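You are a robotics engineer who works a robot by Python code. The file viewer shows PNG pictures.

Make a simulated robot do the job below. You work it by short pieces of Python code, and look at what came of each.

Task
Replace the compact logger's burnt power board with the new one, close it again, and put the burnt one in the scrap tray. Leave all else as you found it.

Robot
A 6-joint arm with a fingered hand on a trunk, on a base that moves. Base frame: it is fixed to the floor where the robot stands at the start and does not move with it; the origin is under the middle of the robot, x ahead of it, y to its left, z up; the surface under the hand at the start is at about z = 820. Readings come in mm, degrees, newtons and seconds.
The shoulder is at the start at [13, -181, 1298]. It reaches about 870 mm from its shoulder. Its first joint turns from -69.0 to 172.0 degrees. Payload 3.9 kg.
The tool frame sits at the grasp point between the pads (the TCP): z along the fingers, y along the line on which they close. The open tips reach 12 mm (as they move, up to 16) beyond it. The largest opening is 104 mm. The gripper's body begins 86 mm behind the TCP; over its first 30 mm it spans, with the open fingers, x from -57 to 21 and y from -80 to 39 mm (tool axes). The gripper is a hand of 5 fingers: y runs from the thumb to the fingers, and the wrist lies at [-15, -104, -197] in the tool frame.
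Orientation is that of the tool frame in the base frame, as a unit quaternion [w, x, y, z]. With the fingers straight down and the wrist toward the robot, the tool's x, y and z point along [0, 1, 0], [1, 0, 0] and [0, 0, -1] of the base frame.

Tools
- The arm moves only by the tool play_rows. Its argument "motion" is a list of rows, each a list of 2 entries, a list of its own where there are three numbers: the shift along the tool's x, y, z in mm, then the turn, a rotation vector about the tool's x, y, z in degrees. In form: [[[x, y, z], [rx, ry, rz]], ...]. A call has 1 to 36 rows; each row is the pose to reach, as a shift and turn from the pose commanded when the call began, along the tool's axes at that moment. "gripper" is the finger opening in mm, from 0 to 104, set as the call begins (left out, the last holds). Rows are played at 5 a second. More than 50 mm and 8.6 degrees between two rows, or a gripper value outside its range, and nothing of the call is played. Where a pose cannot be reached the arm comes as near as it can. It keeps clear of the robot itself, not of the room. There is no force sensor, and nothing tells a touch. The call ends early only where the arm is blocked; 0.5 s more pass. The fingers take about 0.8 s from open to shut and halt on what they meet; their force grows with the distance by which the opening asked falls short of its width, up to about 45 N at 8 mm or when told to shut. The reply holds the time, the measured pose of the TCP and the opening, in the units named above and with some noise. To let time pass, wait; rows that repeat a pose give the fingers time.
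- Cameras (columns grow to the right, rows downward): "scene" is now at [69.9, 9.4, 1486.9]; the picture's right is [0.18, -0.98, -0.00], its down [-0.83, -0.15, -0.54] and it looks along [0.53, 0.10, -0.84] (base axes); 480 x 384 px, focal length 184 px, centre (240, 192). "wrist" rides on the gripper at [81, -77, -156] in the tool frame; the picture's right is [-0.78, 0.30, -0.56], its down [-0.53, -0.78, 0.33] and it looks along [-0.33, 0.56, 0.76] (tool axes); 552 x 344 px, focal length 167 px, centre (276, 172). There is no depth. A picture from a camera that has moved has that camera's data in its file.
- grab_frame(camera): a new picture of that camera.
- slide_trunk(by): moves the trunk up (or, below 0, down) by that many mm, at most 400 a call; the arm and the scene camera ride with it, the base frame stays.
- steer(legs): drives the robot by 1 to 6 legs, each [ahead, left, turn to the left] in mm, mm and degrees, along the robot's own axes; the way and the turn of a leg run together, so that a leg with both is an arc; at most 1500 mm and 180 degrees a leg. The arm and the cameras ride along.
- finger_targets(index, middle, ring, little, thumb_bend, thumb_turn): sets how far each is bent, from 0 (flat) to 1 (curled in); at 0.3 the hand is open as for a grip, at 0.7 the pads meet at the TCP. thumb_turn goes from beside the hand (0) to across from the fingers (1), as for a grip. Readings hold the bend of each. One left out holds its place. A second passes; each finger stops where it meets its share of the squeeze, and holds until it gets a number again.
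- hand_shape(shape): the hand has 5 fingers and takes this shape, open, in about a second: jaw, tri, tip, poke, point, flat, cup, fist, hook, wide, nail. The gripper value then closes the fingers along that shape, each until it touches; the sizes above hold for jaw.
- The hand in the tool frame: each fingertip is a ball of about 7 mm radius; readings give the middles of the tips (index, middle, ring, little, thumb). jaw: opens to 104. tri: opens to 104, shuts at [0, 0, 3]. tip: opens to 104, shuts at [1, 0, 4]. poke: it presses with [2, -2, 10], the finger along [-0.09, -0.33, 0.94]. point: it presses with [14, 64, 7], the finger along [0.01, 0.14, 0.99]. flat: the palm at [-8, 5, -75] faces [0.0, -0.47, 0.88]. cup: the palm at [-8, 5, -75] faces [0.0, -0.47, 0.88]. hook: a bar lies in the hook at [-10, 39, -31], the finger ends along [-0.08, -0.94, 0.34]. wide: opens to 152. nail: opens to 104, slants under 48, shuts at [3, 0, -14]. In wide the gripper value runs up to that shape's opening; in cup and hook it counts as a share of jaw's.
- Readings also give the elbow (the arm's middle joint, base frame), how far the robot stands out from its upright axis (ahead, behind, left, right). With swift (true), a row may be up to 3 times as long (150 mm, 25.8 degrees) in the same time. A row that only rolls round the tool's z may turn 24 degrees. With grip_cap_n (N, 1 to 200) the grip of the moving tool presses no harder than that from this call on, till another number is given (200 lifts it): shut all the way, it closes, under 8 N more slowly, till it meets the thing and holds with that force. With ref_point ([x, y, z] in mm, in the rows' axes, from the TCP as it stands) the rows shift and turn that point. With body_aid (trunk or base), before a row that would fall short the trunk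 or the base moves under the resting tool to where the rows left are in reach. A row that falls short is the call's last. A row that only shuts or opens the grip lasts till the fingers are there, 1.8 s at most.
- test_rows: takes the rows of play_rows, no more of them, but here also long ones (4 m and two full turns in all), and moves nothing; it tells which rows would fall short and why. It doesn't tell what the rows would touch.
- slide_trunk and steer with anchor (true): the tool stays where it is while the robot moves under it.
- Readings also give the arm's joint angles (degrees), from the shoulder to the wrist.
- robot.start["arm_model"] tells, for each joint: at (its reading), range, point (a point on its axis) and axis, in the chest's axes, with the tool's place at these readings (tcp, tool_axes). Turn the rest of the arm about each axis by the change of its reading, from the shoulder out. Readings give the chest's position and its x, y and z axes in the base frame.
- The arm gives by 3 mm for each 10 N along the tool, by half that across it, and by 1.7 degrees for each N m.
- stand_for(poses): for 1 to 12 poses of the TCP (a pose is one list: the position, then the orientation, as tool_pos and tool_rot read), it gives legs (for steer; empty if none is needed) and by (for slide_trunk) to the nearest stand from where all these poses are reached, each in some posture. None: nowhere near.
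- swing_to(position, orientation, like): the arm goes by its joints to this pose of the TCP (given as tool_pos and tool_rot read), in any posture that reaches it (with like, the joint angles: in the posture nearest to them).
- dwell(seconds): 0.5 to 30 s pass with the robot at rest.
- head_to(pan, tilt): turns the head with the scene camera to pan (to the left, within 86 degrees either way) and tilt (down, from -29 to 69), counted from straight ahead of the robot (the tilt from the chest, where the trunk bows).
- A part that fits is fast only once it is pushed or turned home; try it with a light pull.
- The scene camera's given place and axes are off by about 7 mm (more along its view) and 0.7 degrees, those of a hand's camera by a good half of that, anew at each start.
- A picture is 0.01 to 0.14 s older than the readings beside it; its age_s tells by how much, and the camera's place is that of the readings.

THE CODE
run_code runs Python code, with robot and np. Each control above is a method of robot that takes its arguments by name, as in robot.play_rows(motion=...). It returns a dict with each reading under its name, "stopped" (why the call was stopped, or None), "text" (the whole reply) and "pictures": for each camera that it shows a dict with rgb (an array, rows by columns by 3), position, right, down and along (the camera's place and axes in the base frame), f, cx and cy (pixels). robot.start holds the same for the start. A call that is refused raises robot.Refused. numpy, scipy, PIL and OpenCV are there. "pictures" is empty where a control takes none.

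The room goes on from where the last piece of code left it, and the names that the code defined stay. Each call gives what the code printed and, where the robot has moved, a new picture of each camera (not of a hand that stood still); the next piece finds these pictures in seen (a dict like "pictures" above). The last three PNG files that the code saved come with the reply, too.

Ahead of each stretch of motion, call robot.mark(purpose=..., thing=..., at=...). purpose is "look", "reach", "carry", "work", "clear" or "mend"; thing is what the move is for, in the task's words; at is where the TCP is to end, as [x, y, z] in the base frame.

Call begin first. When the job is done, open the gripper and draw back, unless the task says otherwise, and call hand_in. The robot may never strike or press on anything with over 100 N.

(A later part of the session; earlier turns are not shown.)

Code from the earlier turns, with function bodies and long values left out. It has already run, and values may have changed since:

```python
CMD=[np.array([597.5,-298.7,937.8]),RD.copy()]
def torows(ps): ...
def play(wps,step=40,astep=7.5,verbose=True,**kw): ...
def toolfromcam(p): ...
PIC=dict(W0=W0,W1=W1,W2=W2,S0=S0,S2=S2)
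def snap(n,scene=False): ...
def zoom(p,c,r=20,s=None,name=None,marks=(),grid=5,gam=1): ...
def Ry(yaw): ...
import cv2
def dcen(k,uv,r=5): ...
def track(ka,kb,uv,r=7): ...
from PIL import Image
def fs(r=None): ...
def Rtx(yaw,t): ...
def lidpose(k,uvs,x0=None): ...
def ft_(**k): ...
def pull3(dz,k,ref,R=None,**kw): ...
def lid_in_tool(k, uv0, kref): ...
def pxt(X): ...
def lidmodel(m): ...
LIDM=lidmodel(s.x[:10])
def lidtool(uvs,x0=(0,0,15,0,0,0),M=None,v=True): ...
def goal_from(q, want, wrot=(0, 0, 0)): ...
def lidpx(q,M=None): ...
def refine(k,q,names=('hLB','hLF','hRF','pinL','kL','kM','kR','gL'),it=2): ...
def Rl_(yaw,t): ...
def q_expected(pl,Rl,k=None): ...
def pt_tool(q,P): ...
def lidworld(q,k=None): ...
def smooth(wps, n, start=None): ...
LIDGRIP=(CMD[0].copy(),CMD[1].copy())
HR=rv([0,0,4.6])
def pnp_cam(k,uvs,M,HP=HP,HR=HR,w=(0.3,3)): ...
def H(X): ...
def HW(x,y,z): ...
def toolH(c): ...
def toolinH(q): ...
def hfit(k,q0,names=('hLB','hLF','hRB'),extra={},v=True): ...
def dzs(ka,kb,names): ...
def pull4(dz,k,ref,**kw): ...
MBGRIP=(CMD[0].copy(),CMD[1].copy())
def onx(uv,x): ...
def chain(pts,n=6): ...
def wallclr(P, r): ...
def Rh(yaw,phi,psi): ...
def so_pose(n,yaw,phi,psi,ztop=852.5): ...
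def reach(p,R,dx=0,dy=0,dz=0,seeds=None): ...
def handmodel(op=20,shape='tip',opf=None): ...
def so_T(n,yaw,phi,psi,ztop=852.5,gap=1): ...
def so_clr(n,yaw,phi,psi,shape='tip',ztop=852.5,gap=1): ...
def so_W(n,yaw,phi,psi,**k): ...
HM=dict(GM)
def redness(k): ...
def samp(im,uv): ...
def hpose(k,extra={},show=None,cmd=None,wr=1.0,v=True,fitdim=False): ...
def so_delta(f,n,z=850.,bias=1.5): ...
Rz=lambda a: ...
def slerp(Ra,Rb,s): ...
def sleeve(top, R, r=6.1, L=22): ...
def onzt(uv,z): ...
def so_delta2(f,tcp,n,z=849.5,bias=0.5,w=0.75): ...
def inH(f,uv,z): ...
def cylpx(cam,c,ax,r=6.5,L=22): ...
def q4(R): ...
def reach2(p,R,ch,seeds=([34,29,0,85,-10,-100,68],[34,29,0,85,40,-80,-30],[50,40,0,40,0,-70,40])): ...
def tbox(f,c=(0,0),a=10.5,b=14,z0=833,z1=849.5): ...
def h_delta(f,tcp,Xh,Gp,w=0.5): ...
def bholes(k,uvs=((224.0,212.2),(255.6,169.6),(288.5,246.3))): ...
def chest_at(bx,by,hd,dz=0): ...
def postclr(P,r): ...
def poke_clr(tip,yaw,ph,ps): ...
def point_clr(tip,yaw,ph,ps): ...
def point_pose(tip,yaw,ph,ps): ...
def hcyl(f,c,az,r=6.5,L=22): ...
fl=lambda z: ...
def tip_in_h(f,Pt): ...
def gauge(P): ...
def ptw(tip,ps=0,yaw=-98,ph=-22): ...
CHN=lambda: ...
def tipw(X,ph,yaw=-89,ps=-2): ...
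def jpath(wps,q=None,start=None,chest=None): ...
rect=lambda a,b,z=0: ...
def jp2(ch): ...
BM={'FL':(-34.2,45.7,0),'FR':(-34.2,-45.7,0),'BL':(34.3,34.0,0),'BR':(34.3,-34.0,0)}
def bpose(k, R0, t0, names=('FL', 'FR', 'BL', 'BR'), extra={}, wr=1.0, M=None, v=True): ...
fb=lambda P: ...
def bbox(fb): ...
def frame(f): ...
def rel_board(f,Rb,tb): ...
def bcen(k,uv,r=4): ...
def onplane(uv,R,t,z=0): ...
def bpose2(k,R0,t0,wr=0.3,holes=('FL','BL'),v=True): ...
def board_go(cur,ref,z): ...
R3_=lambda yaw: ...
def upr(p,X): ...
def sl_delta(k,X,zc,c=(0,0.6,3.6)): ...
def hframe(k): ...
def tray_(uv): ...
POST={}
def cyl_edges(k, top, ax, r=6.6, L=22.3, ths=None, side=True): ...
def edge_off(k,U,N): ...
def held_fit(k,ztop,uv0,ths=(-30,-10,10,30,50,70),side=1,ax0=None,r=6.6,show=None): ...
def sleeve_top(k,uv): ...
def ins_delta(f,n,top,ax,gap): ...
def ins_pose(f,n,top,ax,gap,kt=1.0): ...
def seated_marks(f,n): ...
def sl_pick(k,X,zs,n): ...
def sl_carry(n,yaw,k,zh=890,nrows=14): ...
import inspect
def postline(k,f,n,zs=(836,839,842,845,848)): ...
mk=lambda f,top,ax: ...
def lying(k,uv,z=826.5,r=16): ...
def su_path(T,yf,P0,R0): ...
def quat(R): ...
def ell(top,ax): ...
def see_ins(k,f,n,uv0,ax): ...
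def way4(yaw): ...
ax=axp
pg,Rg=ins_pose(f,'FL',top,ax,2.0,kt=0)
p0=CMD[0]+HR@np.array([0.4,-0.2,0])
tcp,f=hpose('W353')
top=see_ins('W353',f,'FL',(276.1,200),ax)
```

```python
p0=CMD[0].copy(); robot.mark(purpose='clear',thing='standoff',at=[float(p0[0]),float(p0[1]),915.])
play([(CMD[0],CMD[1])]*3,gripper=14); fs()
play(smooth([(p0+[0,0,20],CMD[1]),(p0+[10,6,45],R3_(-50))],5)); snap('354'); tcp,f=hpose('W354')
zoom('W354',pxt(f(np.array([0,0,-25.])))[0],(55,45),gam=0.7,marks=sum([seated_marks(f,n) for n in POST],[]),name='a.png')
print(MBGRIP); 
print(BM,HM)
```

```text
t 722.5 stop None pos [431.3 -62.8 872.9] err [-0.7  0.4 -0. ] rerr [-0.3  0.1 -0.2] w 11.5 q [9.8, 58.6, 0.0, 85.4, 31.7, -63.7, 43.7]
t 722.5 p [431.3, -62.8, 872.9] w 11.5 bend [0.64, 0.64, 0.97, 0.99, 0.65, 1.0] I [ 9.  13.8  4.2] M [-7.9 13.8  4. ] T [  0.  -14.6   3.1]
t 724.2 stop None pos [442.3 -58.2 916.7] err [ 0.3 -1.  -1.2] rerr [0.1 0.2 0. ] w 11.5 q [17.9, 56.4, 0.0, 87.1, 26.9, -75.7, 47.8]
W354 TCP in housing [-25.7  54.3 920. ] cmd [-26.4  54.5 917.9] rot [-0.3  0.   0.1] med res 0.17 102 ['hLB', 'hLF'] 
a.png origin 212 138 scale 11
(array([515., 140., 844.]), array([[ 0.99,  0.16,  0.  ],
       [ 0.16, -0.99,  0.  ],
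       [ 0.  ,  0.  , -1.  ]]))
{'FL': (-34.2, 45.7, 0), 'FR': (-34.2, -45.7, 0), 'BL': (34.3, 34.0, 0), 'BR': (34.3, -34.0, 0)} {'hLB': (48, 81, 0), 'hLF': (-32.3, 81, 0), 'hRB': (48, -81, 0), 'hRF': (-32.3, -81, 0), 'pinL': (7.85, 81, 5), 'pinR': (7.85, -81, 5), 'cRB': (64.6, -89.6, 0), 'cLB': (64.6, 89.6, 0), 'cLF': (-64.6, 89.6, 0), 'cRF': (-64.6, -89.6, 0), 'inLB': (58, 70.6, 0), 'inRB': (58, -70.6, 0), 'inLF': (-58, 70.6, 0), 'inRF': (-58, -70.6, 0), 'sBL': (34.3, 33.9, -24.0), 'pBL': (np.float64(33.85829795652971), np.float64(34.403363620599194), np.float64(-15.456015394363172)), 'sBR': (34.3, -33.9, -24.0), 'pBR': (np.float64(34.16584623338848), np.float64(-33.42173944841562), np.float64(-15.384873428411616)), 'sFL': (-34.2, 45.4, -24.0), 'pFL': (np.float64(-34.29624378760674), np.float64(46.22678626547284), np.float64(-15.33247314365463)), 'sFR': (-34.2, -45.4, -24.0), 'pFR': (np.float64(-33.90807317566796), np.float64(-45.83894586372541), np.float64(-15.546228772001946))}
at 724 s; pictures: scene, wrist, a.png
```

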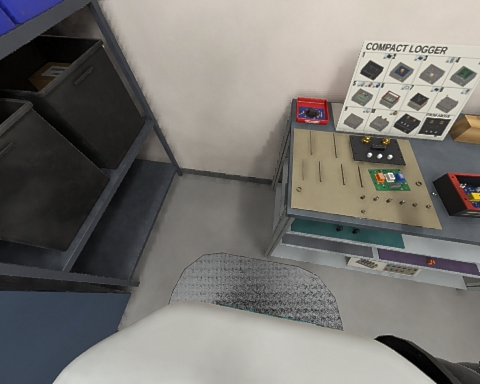

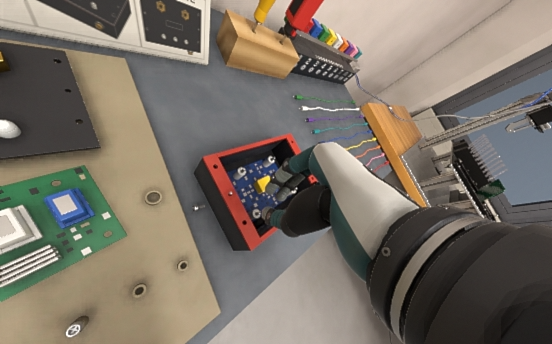

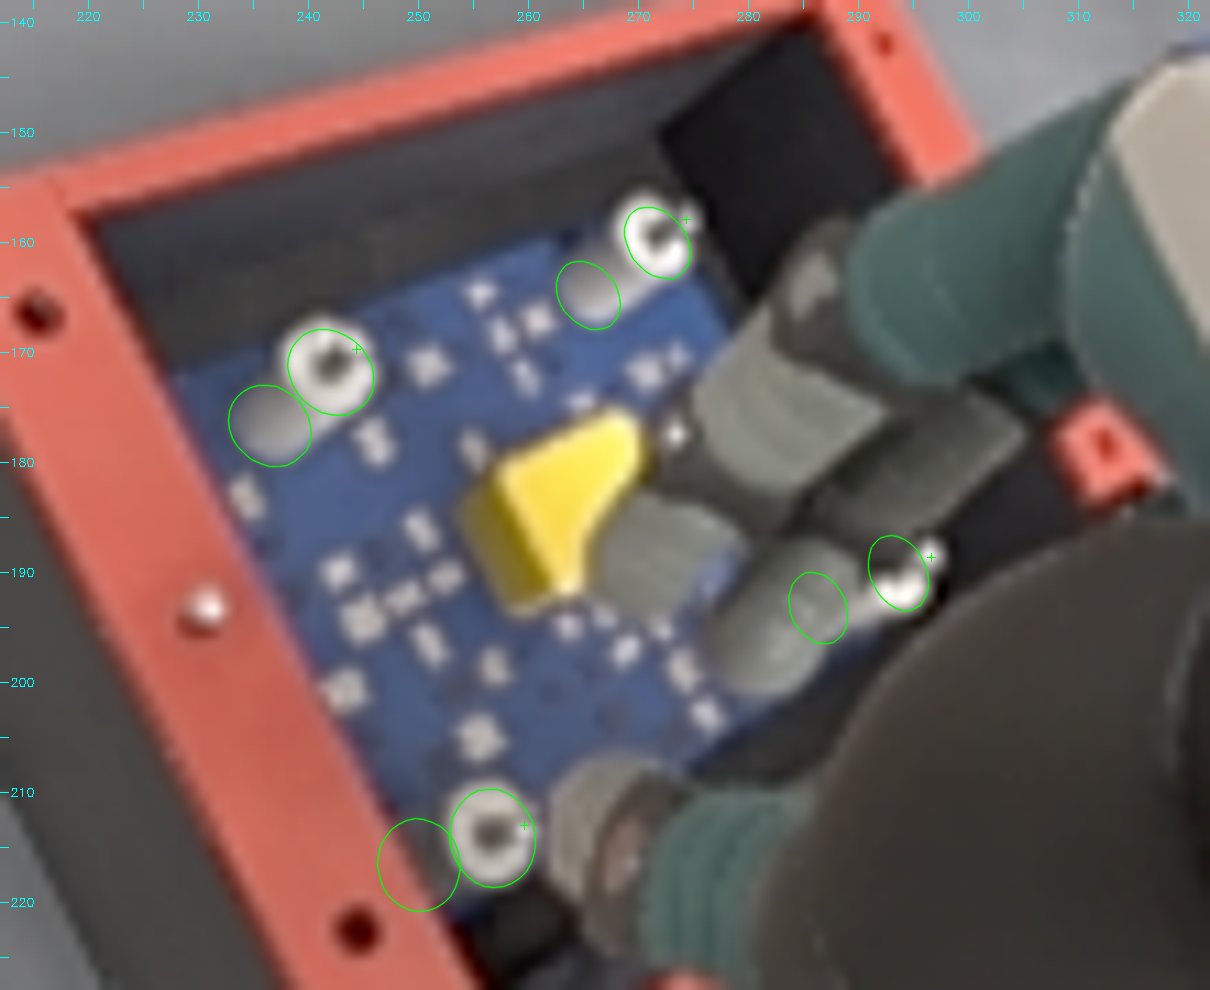

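```python
for k in PIC:
    if k[0]!='W': continue
    pt,Rt=toolfromcam(PIC[k]); yw=np.degrees(np.arctan2(-Rt[0,0],Rt[1,0]))
    n=int(''.join(c for c in k[1:] if c.isdigit()) or 0)
    if 215<n<262 and yw<-70: print(k,pt.round(1),round(yw,1))
RMb=MBGRIP[1]; w=[(np.array([470,10,925.]),slerp(CMD[1],RMb,.4)),(np.array([510,125,905.]),RMb),(np.array([515,140,875.]),RMb),(np.array([515,140,844.]),RMb),(np.array([515,140,915.]),RMb),(HW(5,0,915),Ry(-85.4)),(HW(5,0,868),Ry(-85.4))]
o=jpath(w); print(max(x[0] for x in o),min(x[2] for x in o),[x[1][1] for x in o]); print(robot.test_rows(motion=torows(w))['text'])
```

```text
W224 [ 479.4 -109.7  966.4] -86.0
W225 [ 480.3 -109.6  903.9] -85.5
W226 [ 479.  -106.9  870.6] -85.5
W227 [ 477.9 -109.7  868.3] -85.4
W228 [ 478.4 -107.9  870.6] -85.4
W229 [ 476.8 -109.5  873. ] -85.5
W230 [ 477.1 -109.3  873.2] -85.5
W231 [ 478.9 -109.3  878.5] -85.5
W232 [ 478.7 -107.8  870.7] -85.5
W233 [ 476.3 -109.4  870.2] -85.4
W234 [ 475.9 -110.1  875.1] -85.5
W235 [ 478.5 -109.8  884.8] -85.5
W236 [513.7 139.4 850.2] -81.0
W237 [514.7 140.3 844.2] -81.1
W238 [515.9 141.2 844.7] -80.9
W239 [514.4 140.6 874.9] -81.1
W240 [ 476.1 -109.1  915. ] -85.4
W241 [ 476.1 -109.1  915. ] -85.4
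W242 [503.4 -75.  894.3] -98.3
W243 [504.6 -73.1 854.7] -98.2
W244 [504.6 -73.4 854.7] -98.3
W245 [504.3 -72.6 869.3] -98.2
0.0 (57, 'logger', 13) [51, 45, 39, 34, 29, 24, 20, 16, 14, 13, 13, 13, 13, 13, 14, 17, 19, 22, 25, 27, 30, 32, 33, 35, 36, 37, 37, 36]
every row is in reach
fingertips at the last pose, as now bent (base frame): [[488.0, -122.0, 864.0], [471.0, -123.0, 864.0], [452.0, -104.0, 924.0], [441.0, -104.0, 930.0], [476.0, -94.0, 865.0]]
at 724 s; pictures: scene, wrist
```

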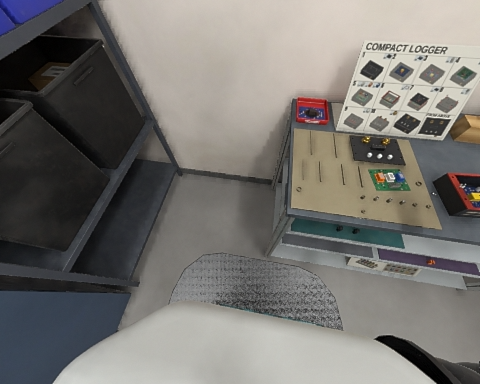

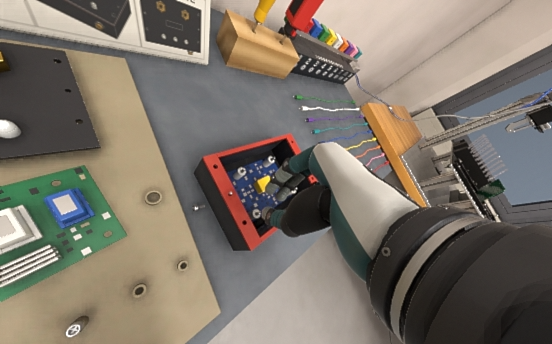

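```python
robot.mark(purpose='reach',thing='main board',at=[515.,140.,845.])
play(smooth(w[:3],12),gripper=94,grip_cap_n=200,astep=8.4); fs(); snap('355')
ims=[]
for k in ('W232','W233','W235','W237','W238','W239'):
    im=zoom(k,(272,200),(75,62),s=3,gam=0.8); cv2.putText(im,k,(360,360),0,.7,(255,255,0),2); ims.append(im)
Image.fromarray(np.vstack([np.hstack(ims[:3]),np.hstack(ims[3:])])).save('b.png')
a=zoom('W239',(262,205),(68,62),s=5,gam=0.8); b=zoom('W355',(262,205),(68,62),s=5,gam=0.8); Image.fromarray(np.hstack([a,b])).save('a.png')
```

```text
t 727.0 stop None pos [515.5 139.8 874.3] err [ 0.5 -0.2 -0.7] rerr [0.  0.  0.2] w 92.5 q [38.6, 13.1, 0.0, 75.5, -25.3, -99.3, 67.2]
t 727.0 p [515.5, 139.8, 874.3] w 92.5 bend [0.34, 0.34, 0.95, 0.96, 0.35, 0.98] I [ 8.5 53.7  3.8] M [-7.8 53.9  4. ] T [ -0.5 -55.7   2.6]
at 727 s; pictures: scene, wrist, b.png, a.png
```

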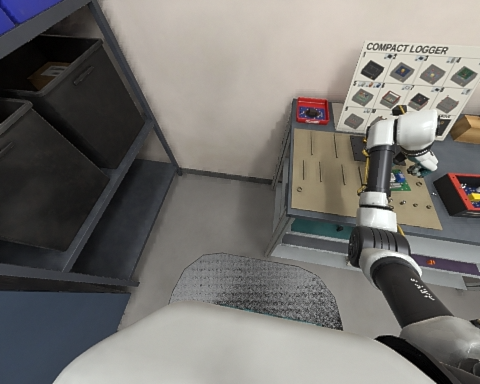

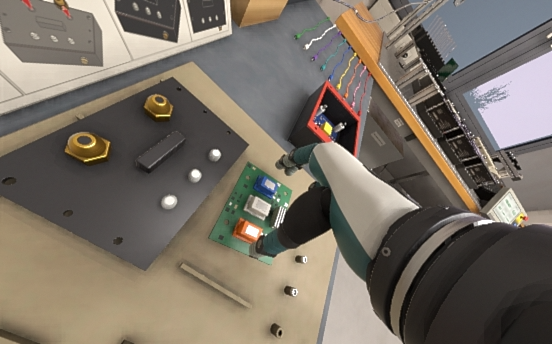

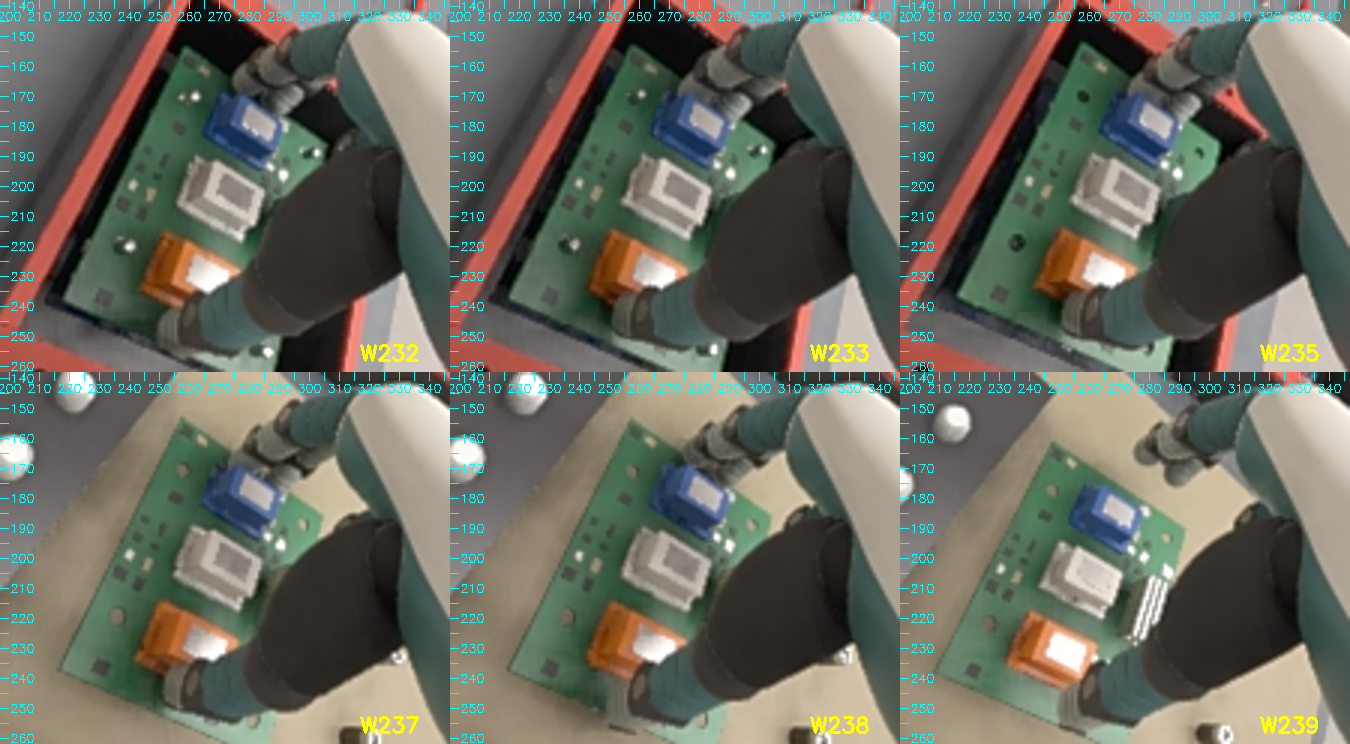

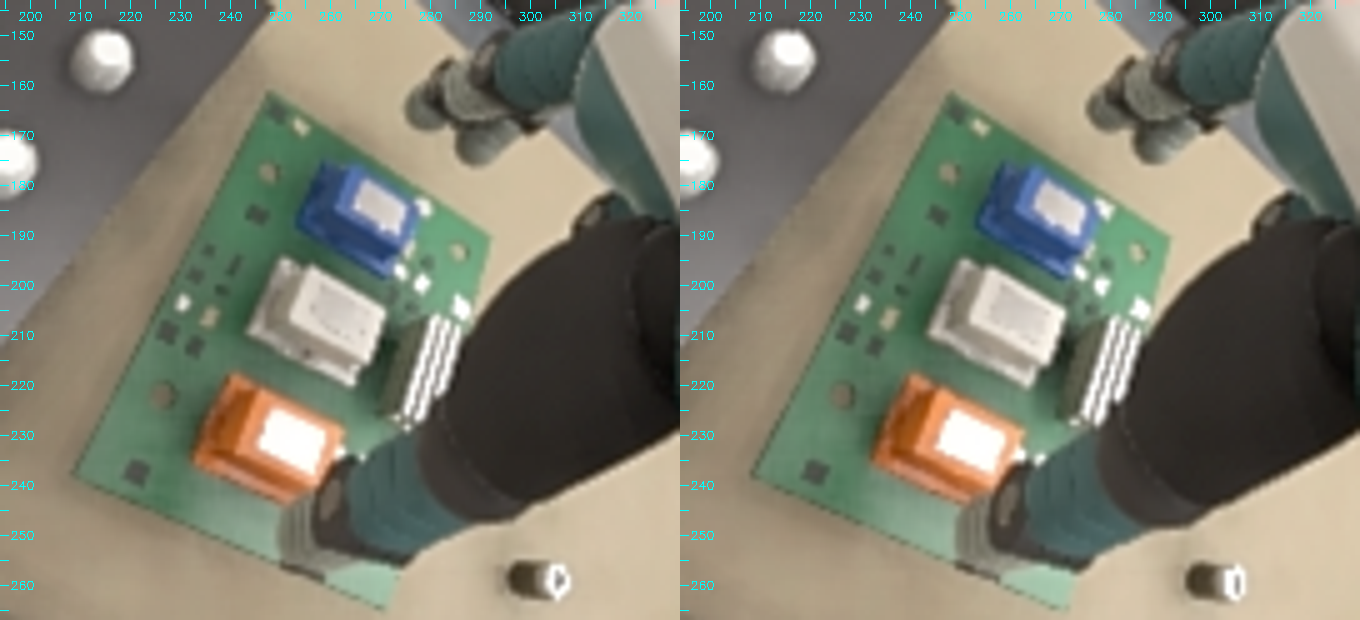

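```python
p0=np.array([515.,140,845.2])
play(smooth([(p0+[0,0,10],RMb),(p0,RMb)],5)); snap('356')
play([(p0,RMb)]*3,gripper=0,grip_cap_n=5); fs(); snap('357')
robot.mark(purpose='carry',thing='main board',at=[float(v) for v in HW(5,0,870)])
play([(p0+[0,0,z],RMb) for z in (2,6,12,20)]); fs(); snap('358')
ims=[]
for k in ('W233','W356','W357','W358'):
    im=zoom(k,(268,205),(62,60),s=4,gam=0.8); cv2.putText(im,k,(400,460),0,.7,(255,255,0),2); ims.append(im)
Image.fromarray(np.vstack([np.hstack(ims[:2]),np.hstack(ims[2:])])).save('a.png')
```

```text
t 728.4 stop None pos [513.4 140.4 844.6] err [-1.6  0.4 -0.6] rerr [0.  0.  0.2] w 92.5 q [36.9, 12.6, 0.0, 72.8, -25.3, -95.6, 69.5]
t 733.9 stop None pos [513.5 140.3 844.8] err [-1.5  0.3 -0.4] rerr [0.  0.  0.2] w 78.0 q [36.9, 12.6, 0.0, 72.9, -25.3, -95.5, 69.6]
t 733.9 p [513.5, 140.3, 844.8] w 78.0 bend [0.38, 0.39, 1.0, 1.0, 0.42, 0.98] I [ 8.6 47.9  4. ] M [-7.1 47.8  3.5] T [  0.7 -46.9   2.3]
t 735.4 stop None pos [516.2 140.7 866.1] err [1.2 0.7 0.9] rerr [ 0.  -0.1  0.3] w 80.0 q [38.2, 12.9, 0.0, 74.6, -25.3, -98.0, 68.0]
t 735.4 p [516.2, 140.7, 866.1] w 80.0 bend [0.38, 0.39, 1.0, 1.0, 0.4, 0.99] I [ 8.6 47.9  4. ] M [-7.1 47.8  3.5] T [  0.5 -47.2   3.5]
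at 736 s; pictures: scene, wrist, a.png
```

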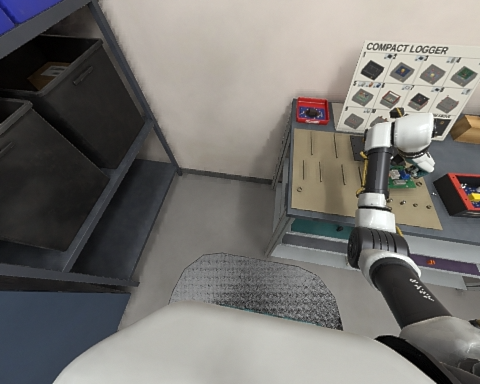

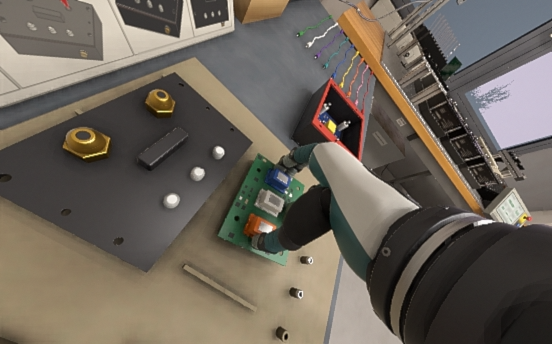

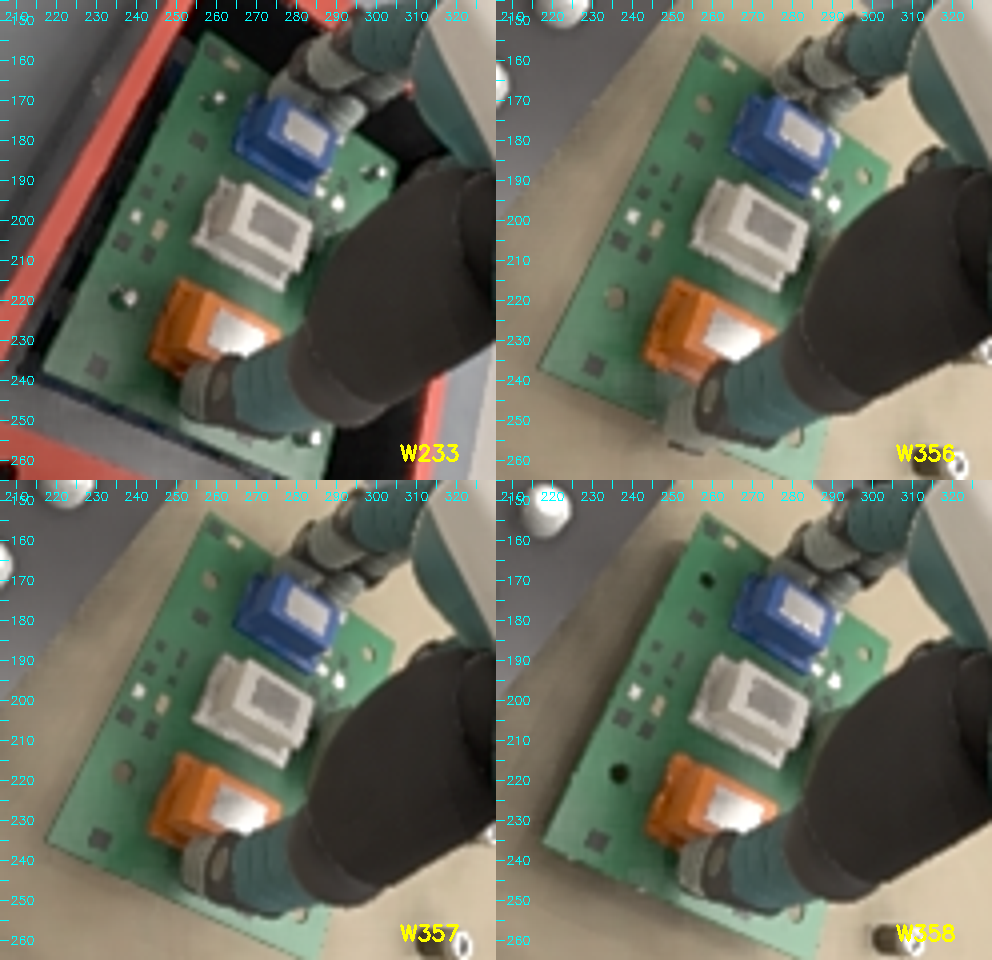

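```python
RH85=Ry(-85.4); p0=CMD[0].copy()
w=[(p0+[0,-3,35],RMb),(p0+[-8,-45,56],slerp(RMb,RH85,.25)),(HW(6,35,921),slerp(RMb,RH85,.9)),(HW(5,2,914),RH85),(HW(5,0,905),RH85)]
play(smooth(w,15)); fs(); snap('359'); tcp,f=hpose('W359',show='b.png')
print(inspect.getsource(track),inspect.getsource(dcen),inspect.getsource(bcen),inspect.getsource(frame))
zoom('W357',(262,208),(50,58),gam=0.8,name='a.png')
```

```text
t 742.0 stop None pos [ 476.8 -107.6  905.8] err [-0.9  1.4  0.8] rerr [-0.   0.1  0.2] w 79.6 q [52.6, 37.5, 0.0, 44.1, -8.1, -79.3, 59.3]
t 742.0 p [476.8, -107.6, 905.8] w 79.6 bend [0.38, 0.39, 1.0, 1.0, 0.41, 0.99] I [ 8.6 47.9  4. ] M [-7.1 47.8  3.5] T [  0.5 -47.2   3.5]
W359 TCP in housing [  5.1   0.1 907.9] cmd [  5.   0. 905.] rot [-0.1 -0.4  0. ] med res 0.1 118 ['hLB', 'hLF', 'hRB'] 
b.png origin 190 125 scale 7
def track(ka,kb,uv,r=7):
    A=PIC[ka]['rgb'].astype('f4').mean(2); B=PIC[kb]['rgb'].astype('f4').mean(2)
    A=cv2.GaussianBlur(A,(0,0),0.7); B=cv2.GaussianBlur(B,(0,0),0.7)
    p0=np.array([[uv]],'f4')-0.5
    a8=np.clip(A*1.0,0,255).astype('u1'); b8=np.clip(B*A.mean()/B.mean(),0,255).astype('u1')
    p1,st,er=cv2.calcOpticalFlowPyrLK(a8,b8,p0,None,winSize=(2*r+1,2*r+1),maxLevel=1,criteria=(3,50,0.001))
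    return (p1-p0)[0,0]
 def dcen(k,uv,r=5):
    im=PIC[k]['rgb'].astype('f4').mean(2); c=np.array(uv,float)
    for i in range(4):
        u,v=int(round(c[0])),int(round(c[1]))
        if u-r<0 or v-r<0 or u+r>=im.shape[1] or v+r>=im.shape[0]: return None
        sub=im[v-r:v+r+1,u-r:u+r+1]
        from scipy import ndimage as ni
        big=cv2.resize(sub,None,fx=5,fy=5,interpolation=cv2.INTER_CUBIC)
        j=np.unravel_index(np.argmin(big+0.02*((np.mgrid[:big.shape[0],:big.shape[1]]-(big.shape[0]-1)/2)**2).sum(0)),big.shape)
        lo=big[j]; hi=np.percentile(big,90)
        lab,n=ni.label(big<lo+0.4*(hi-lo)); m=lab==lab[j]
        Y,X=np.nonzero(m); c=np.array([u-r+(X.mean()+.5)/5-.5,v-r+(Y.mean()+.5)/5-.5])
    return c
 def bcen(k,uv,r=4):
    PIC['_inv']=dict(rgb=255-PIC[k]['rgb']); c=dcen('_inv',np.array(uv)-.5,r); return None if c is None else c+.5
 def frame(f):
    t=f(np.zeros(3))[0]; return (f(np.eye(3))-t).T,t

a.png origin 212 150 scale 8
at 742 s; pictures: scene, wrist, b.png, a.png
```

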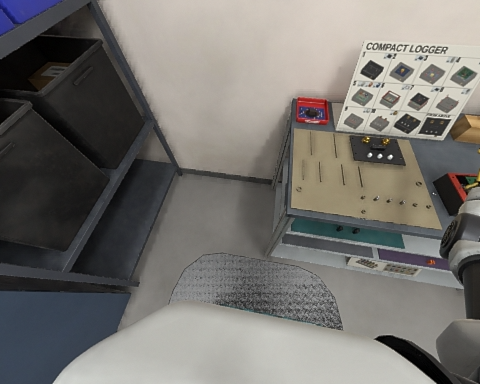

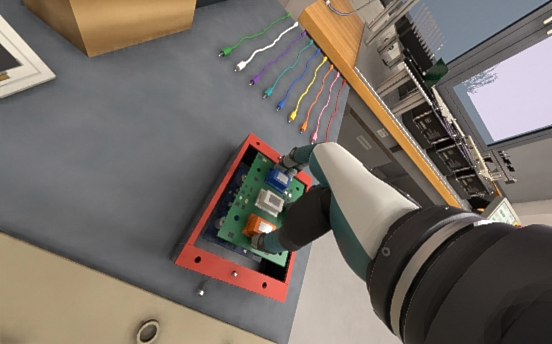

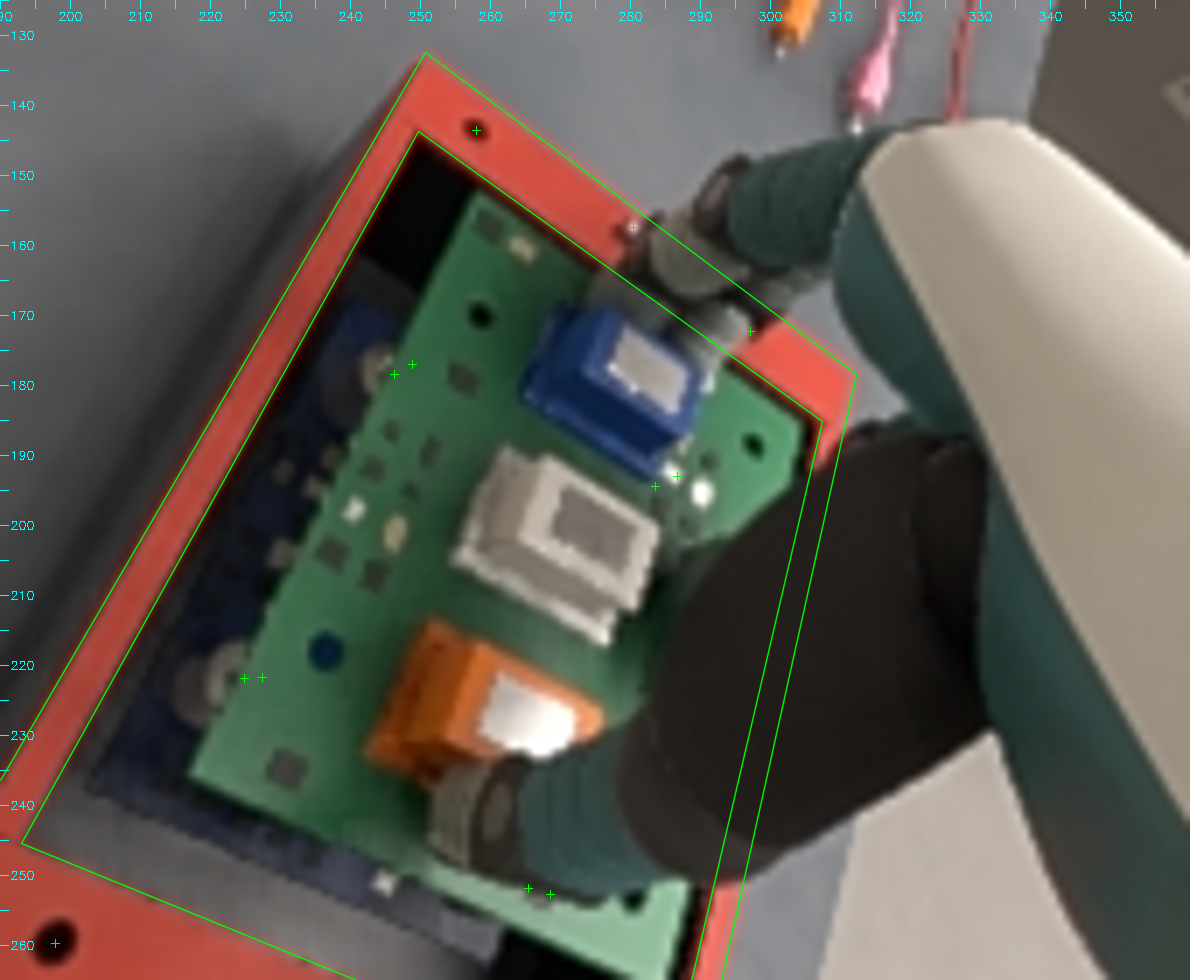

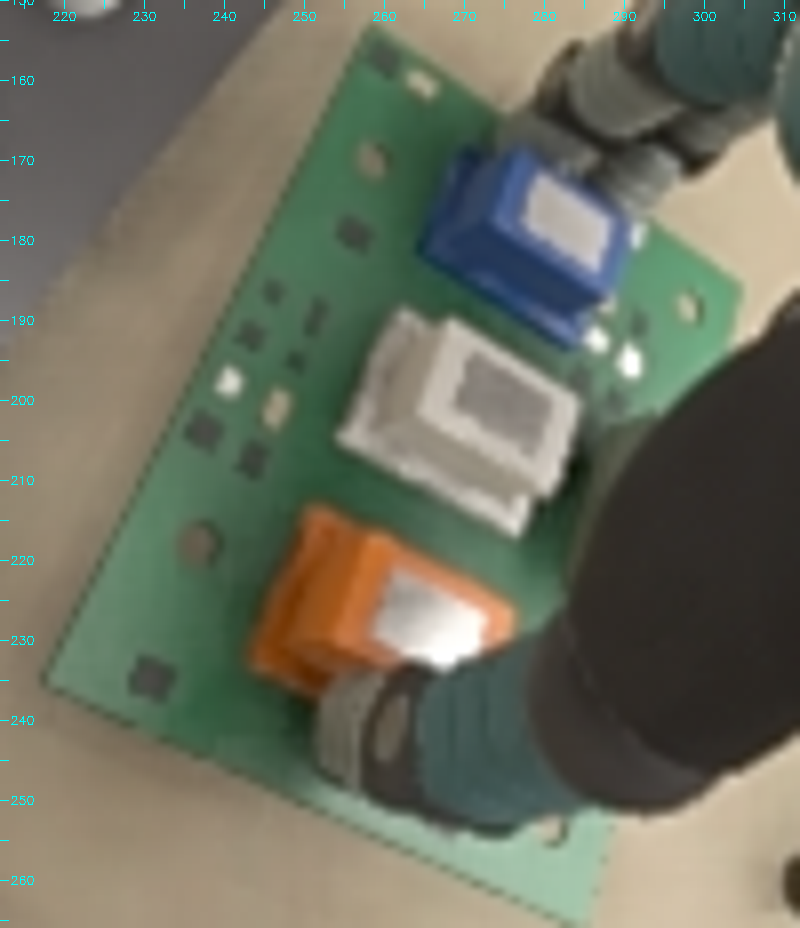

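```python
Rh_,th=frame(f); Rb0=RH85.T@HR; tb0=np.array([-5.,0,15.5])
Rb,tb=bpose('W359',Rb0,tb0,names=('BR','BL','FR'),extra={'FL':np.array([280.4,253.0])},wr=0.7)
print(rel_board(f,Rb,tb))
def hole_off(f,Rb,tb):
    Rh_,th=frame(f); o={}
    for n in BM:
        X=Rh_.T@(Rb@np.array(BM[n],float)+tb-th); o[n]=X-POST[n]; print(n,np.round(o[n],1),end=' ')
    print(); return o
o=hole_off(f,Rb,tb)
for k in ('W235',):
    pt,Rt=toolfromcam(PIC[k]); t_,f_=hpose(k,cmd=(pt,Rt)); R_,t__=bpose(k,Rb,tb,names=('BR','BL','FR'),wr=1); hole_off(f_,R_,t__)
```

```text
W359 board in tool [-5.5  0.9 17.7] rot [-0.2 -1.8  0.1] res 0.36 {'FL': [280.4, 253.0], 'BR': [258.7, 170.2], 'BL': [236.8, 218.2], 'FR': [297.7, 188.6]}
(array([ -0.56,  -0.83, 890.19]), array([-0.1 , -1.44,  0.02]))
FL [-0.5 -1.4 25.6] FR [-0.8 -0.7 26. ] BL [-0.1 -1.2 27.4] BR [-0.4 -1.4 27.5] 
W235 TCP in housing [  6.2  -0.8 886.5] cmd [  5.7  -0.9 884.8] rot [-0.4 -0.   0.1] med res 0.12 112 ['hLB', 'hLF', 'hRB'] 
W235 board in tool [-3.5  0.6  6.2] rot [-2.8 10.5  3.1] res 2.26 {'BR': [258.2, 170.3], 'BL': [236.7, 219.1], 'FR': [305.7, 181.3]}
FL [ 0.8 -3.6 19.7] FR [ 5.4 -2.7 24. ] BL [ 0.9 -0.2 10.1] BR [ 4.3 -0.2 13. ]
at 742 s; pictures: none, as the robot has not moved
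```

```python
for k in ('W232','W233','W234'):
    pt,Rt=toolfromcam(PIC[k]); t_,f_=hpose(k,cmd=(pt,Rt))
p1=CMD[0]+HR@np.array([0.3,0.7,0]); p1[2]=881.5
play(smooth([(p1+[0,0,12],RH85),(p1,RH85)],6)); fs(); snap('360'); tcp,f=hpose('W360')
Rb,tb=bpose('W360',Rb0,tb0,names=('BR','BL','FR'),extra={'FL':np.array([280.4,253.0])},wr=1.5); o=hole_off(f,Rb,tb)
def holes_view(k,f,name='a.png',ref=None):
    ims=[]
    for n in ('BL','BR','FR','FL'):
        u=pxt(Rb@np.array(BM[n],float)+tb)[0]; ims.append(zoom(k,u,(8,8),s=20,gam=0.7,marks=[pxt(f(POST[n]))[0]]))
    return np.hstack(ims)
pt,Rt=toolfromcam(PIC['W233']); t_,f233=hpose('W233',cmd=(pt,Rt),v=False)
Image.fromarray(np.vstack([holes_view('W360',f),holes_view('W233',f233)])).save('a.png')
```

```text
W232 TCP in housing [  7.6  -0.5 873.1] cmd [  6.1   1.1 870.7] rot [-0.4  0.   0.1] med res 0.11 108 ['hLB', 'hLF', 'hRB'] 
W233 TCP in housing [  5.4  -0.6 872.9] cmd [  3.6  -0.3 870.2] rot [-0.3  0.   0.2] med res 0.15 108 ['hLB', 'hLF', 'hRB'] 
W234 TCP in housing [  4.9  -0.6 877.8] cmd [  3.2  -0.9 875.1] rot [-0.4  0.   0.1] med res 0.15 108 ['hLB', 'hLF', 'hRB'] 
t 745.9 stop None pos [ 478.5 -108.1  881.8] err [0.6 0.2 0.3] rerr [-0.   0.1  0.3] w 79.7 q [52.1, 36.7, 0.0, 40.6, -8.8, -75.7, 60.7]
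t 745.9 p [478.5, -108.1, 881.8] w 79.7 bend [0.39, 0.39, 1.0, 1.0, 0.4, 0.99] I [ 8.6 47.9  4. ] M [-7.1 47.8  3.5] T [  0.5 -47.2   3.5]
W360 TCP in housing [  5.9  -0.4 884.2] cmd [  5.3   0.7 881.5] rot [-0.4 -0.1  0.1] med res 0.13 111 ['hLB', 'hLF', 'hRB'] 
W360 board in tool [-5.7  1.4 18. ] rot [-0.2 -0.8 -0.3] res 0.49 {'FL': [280.4, 253.0], 'BR': [258.8, 170.2], 'BL': [237.0, 217.7], 'FR': [298.2, 188.5]}
FL [ 0.5 -1.9  2.3] FR [-0.4 -1.2  2.2] BL [ 0.8 -2.2  3.2] BR [ 0.1 -2.4  2.9]
at 746 s; pictures: scene, wrist, a.png
```

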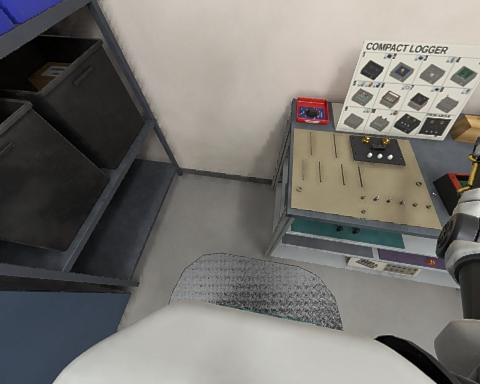

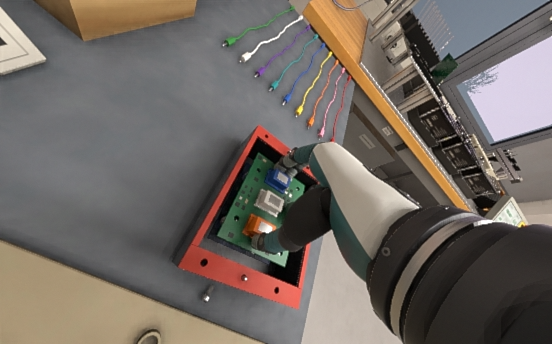

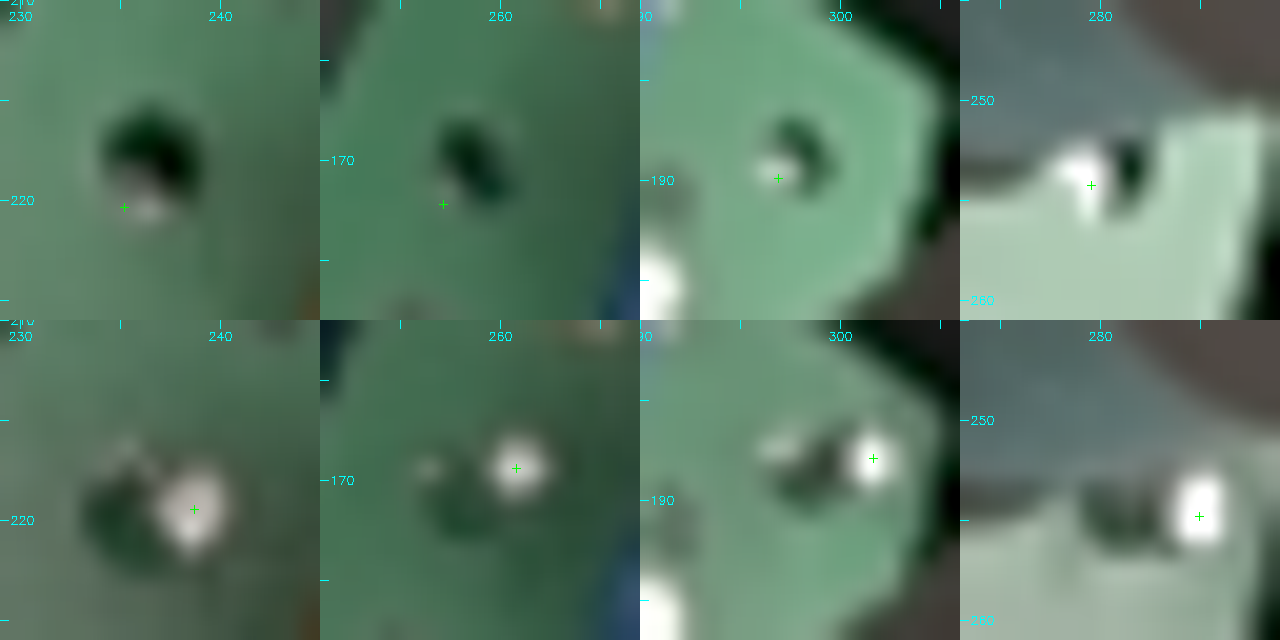

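```python
R1=Rz(0.5)@CMD[1]; p1=CMD[0]+HR@np.array([-0.2,1.8,0])
play([(p1,R1),(p1+[0,0,-1.5],R1),(p1+[0,0,-3.5],R1),(p1+[0,0,-5.5],R1)]); fs(); snap('361'); tcp,f=hpose('W361')
Image.fromarray(np.vstack([holes_view('W361',f),holes_view('W233',f233)])).save('a.png')
print([track('W360','W361',u,4).round(2) for u in ((231,235),(246,201),(264,160),(290,195))])
```

```text
t 749.4 stop None pos [ 477.9 -106.9  875.9] err [ 0.3 -0.4 -0.1] rerr [-0.   0.1  0.1] w 78.9 q [51.4, 36.5, 0.0, 40.9, -8.4, -75.2, 60.7]
t 749.4 p [477.9, -106.9, 875.9] w 78.9 bend [0.39, 0.39, 1.0, 1.0, 0.41, 0.99] I [ 8.6 47.9  4. ] M [-7.1 47.8  3.5] T [  0.5 -47.2   3.5]
W361 TCP in housing [  6.2   1.6 878.3] cmd [  5.1   2.5 876. ] rot [-0.5 -0.1  0.1] med res 0.14 108 ['hLB', 'hLF', 'hRB'] 
[array([-0.29, -0.3 ], dtype=float32), array([-0.14, -0.07], dtype=float32), array([ 0.03, -0.12], dtype=float32), array([-0.36,  0.09], dtype=float32)]
at 750 s; pictures: scene, wrist, a.png
```

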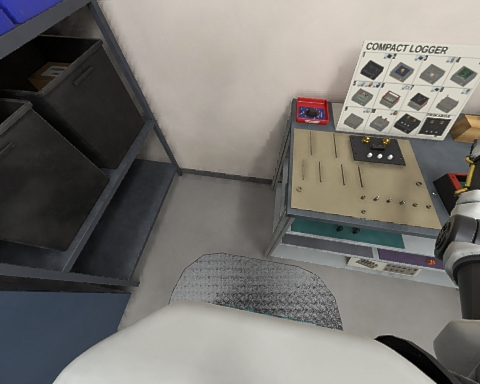

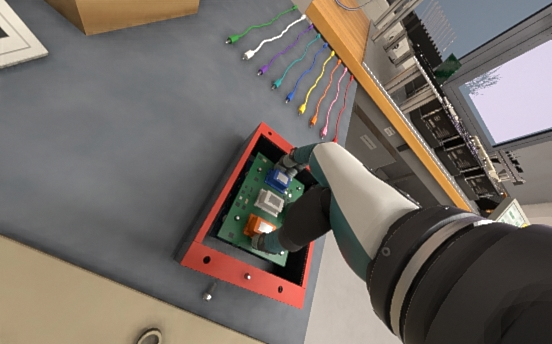

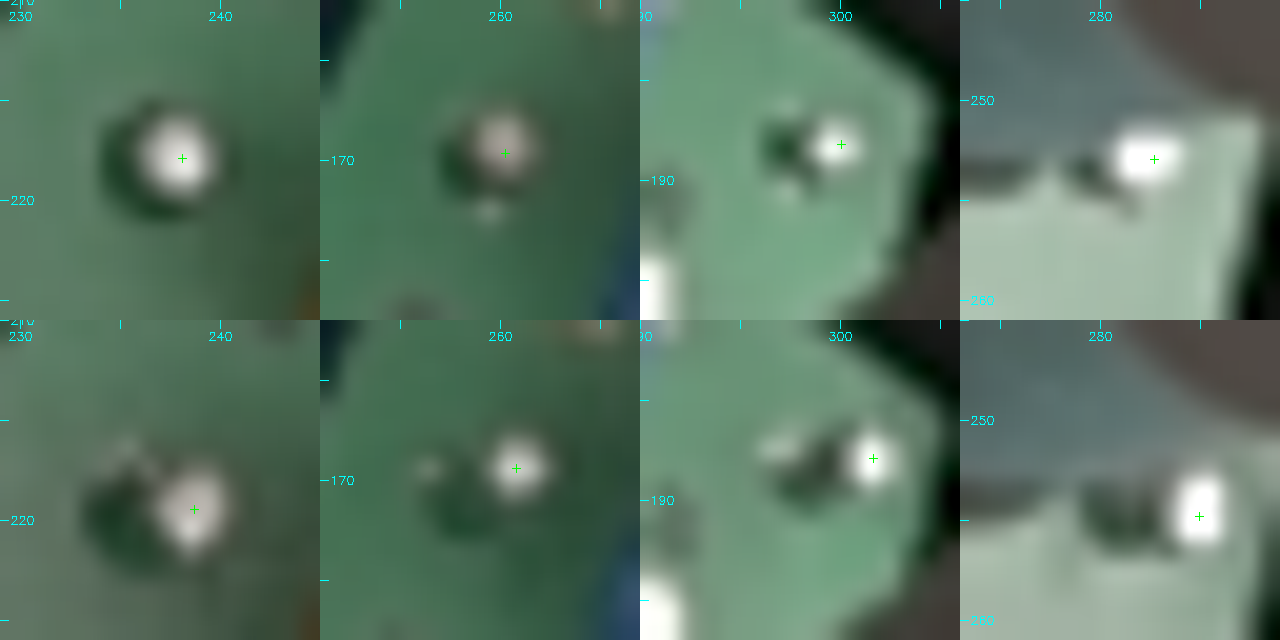

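```python
p1=CMD[0].copy()
play([(p1+[0,0,-z],R1) for z in (2,4.5,6.3)]); fs(); snap('362'); tcp,f=hpose('W362')
Image.fromarray(np.vstack([holes_view('W362',f),holes_view('W233',f233)])).save('a.png')
print([track('W361','W362',u,4).round(2) for u in ((231,235),(246,201),(264,160),(290,195))])
```

```text
t 752.8 stop None pos [ 478.9 -107.7  870.7] err [ 1.3 -1.2  1. ] rerr [-0.1  0.1  0.1] w 79.4 q [51.8, 36.2, 0.0, 39.2, -9.0, -73.9, 61.0]
t 752.8 p [478.9, -107.7, 870.7] w 79.4 bend [0.39, 0.39, 1.0, 1.0, 0.41, 0.99] I [ 8.6 47.9  4. ] M [-7.1 47.8  3.5] T [ -0.4 -48.6   4.1]
W362 TCP in housing [  6.8   1.2 873.6] cmd [  5.1   2.5 869.7] rot [-0.4  0.   0.1] med res 0.14 108 ['hLB', 'hLF', 'hRB'] 
[array([0.21, 0.72], dtype=float32), array([-0.  ,  0.63], dtype=float32), array([0.  , 0.54], dtype=float32), array([0.61, 0.21], dtype=float32)]
at 753 s; pictures: scene, wrist, a.png
```

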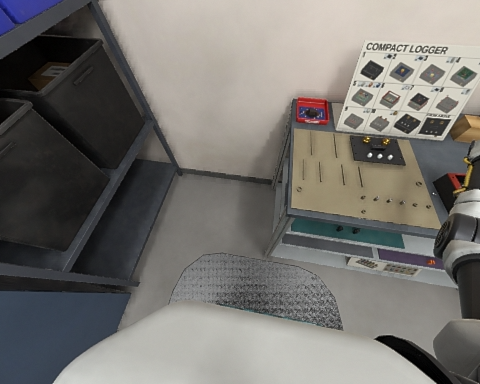

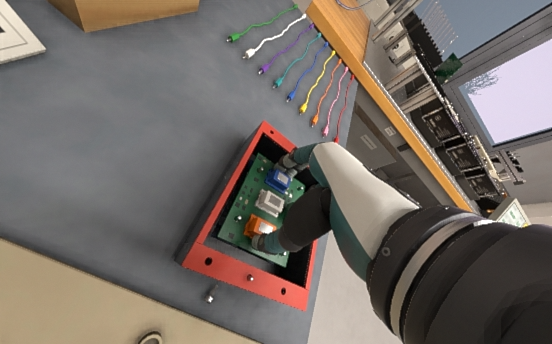

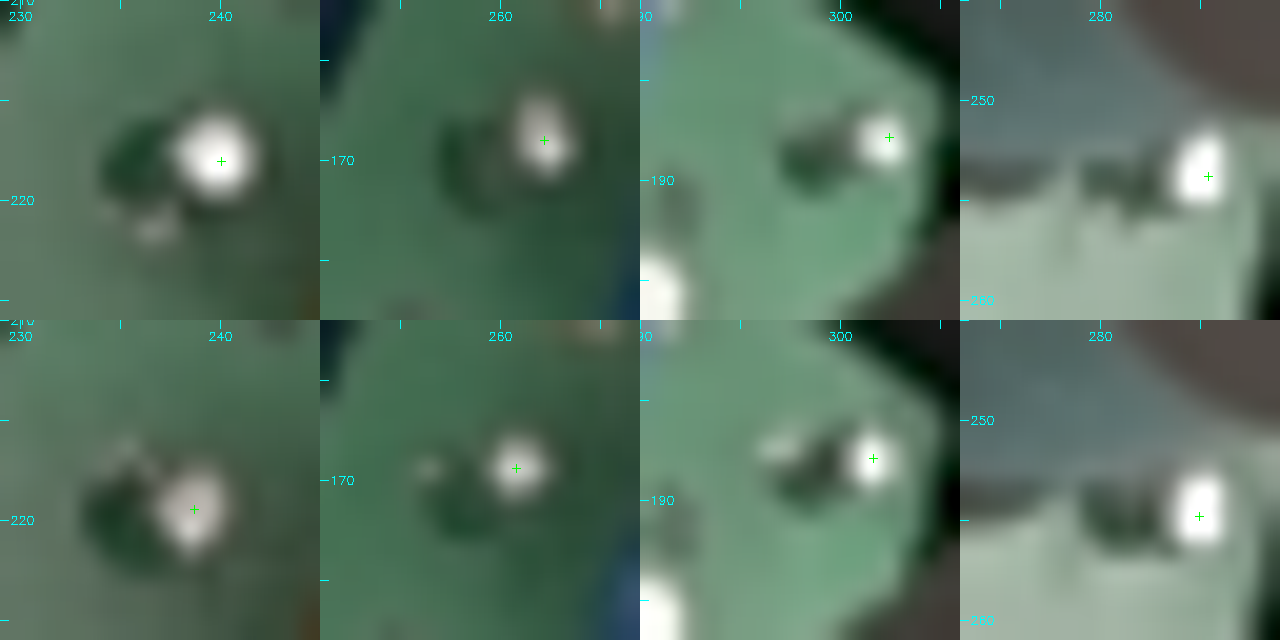

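```python
p1=CMD[0].copy(); robot.mark(purpose='clear',thing='main board',at=[float(p1[0]),float(p1[1]),925.])
play([(p1+[0,-0.7,0.5],R1)]*2,gripper=90,grip_cap_n=200); fs()
play(smooth([(p1+[0,-0.7,25],R1),(p1+[5,5,55],R1)],5)); snap('363'); tcp,f=hpose('W363',show='a.png')
print(LIDGRIP,LIDM)
for b in ((-30.8,570.6),(-13,500),(-13,450),(-13,412),(-13,360)):
    ch=chest_at(*b,0); print(b,reach2(LIDGRIP[0],LIDGRIP[1],ch),reach2(LIDGRIP[0]+[0,0,70],LIDGRIP[1],ch)[:2],reach2(HW(36,-36,897),Ry(-53.4),ch))
```

```text
t 754.8 stop None pos [ 477.8 -108.5  870.1] err [ 0.2 -1.3 -0.1] rerr [-0.   0.2  0.1] w 91.0 q [51.6, 36.4, 0.0, 39.5, -8.7, -74.0, 60.9]
t 754.8 p [477.8, -108.5, 870.1] w 91.0 bend [0.35, 0.36, 0.95, 0.97, 0.36, 0.98] I [ 9.5 52.5  4.3] M [-8.1 51.4  3.6] T [  0.2 -52.4   3.3]
t 756.5 stop None pos [ 483.5 -100.6  927.2] err [0.9 0.9 2.5] rerr [-0.1  0.1  0.1] w 91.0 q [54.3, 37.2, 0.0, 45.9, -8.7, -82.2, 57.9]
W363 TCP in housing [ 11.3   6.2 929.7] cmd [ 10.5   7.1 924.7] rot [-0.4 -0.2  0.1] med res 0.11 120 ['hLB', 'hLF', 'hRB'] 
a.png origin 190 125 scale 7
(array([676., 129., 849.]), array([[ 0.89,  0.45, -0.04],
       [ 0.45, -0.89,  0.04],
       [-0.02, -0.06, -1.  ]])) {'hLB': (np.float64(48.02855099573818), 81.0, 0), 'hLF': (np.float64(-32.266401129875035), 81.0, 0), 'hRF': (np.float64(-32.266401129875035), -81.0, 0), 'hRB': (np.float64(48.02855099573818), -81.0, 0), 'pinL': (np.float64(7.881074932931572), 81.0, 0), 'pinR': (np.float64(7.881074932931572), -81.0, 0), 'cLB': (np.float64(64.64266497671085), np.float64(89.62898913723866), 0), 'cRF': (np.float64(-64.64266497671085), np.float64(-89.62898913723866), 0), 'cLF': (np.float64(-64.64266497671085), np.float64(89.62898913723866), 0), 'cRB': (np.float64(64.64266497671085), np.float64(-89.62898913723866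), 0), 'kL': (np.float64(-40.61031539579408), np.float64(36.05254669342422), np.float64(5.407948073801596)), 'kM': (np.float64(-40.61031539579408), 0, np.float64(5.407948073801596)), 'kR': (np.float64(-40.61031539579408), np.float64(-36.05254669342422), np.float64(5.407948073801596)), 'gL': (np.float64(36.09552133287359), np.float64(36.229605264175035), np.float64(23.293147884610228)), 'gR': (np.float64(36.09552133287359), np.float64(-36.229605264175035), np.float64(23.293147884610228))}
(-30.8, 570.6) (27, 3, [74, 11, 5, -29, -54, 65], (101, 'bench', 13)) (17, 4) (5, 10, [72, 39, 12, 2, -49, 19], (86, 'logger', 13))
(-13, 500) (2, 3, [74, 5, 5, -31, -61, 70], (94, 'card', 14)) (0, 24) (0, 42, [40, 41, 62, 12, -73, 35], (86, 'logger', 13))
(-13, 450) (0, 16, [68, 1, 18, -32, -69, 70], (92, 'card', 14)) (0, 23) (0, 35, [35, 39, 74, 10, -80, 40], (86, 'logger', 13))
(-13, 412) (0, 19, [66, -3, 21, -34, -72, 72], (92, 'card', 14)) (0, 20) (0, 31, [32, 36, 81, 7, -84, 43], (86, 'logger', 13))
(-13, 360) (0, 15, [66, -8, 20, -37, -74, 76], (92, 'card', 14)) (0, 15) (0, 25, [30, 31, 88, 2, -90, 45], (86, 'logger', 13))
at 756 s; pictures: scene, wrist, a.png
```

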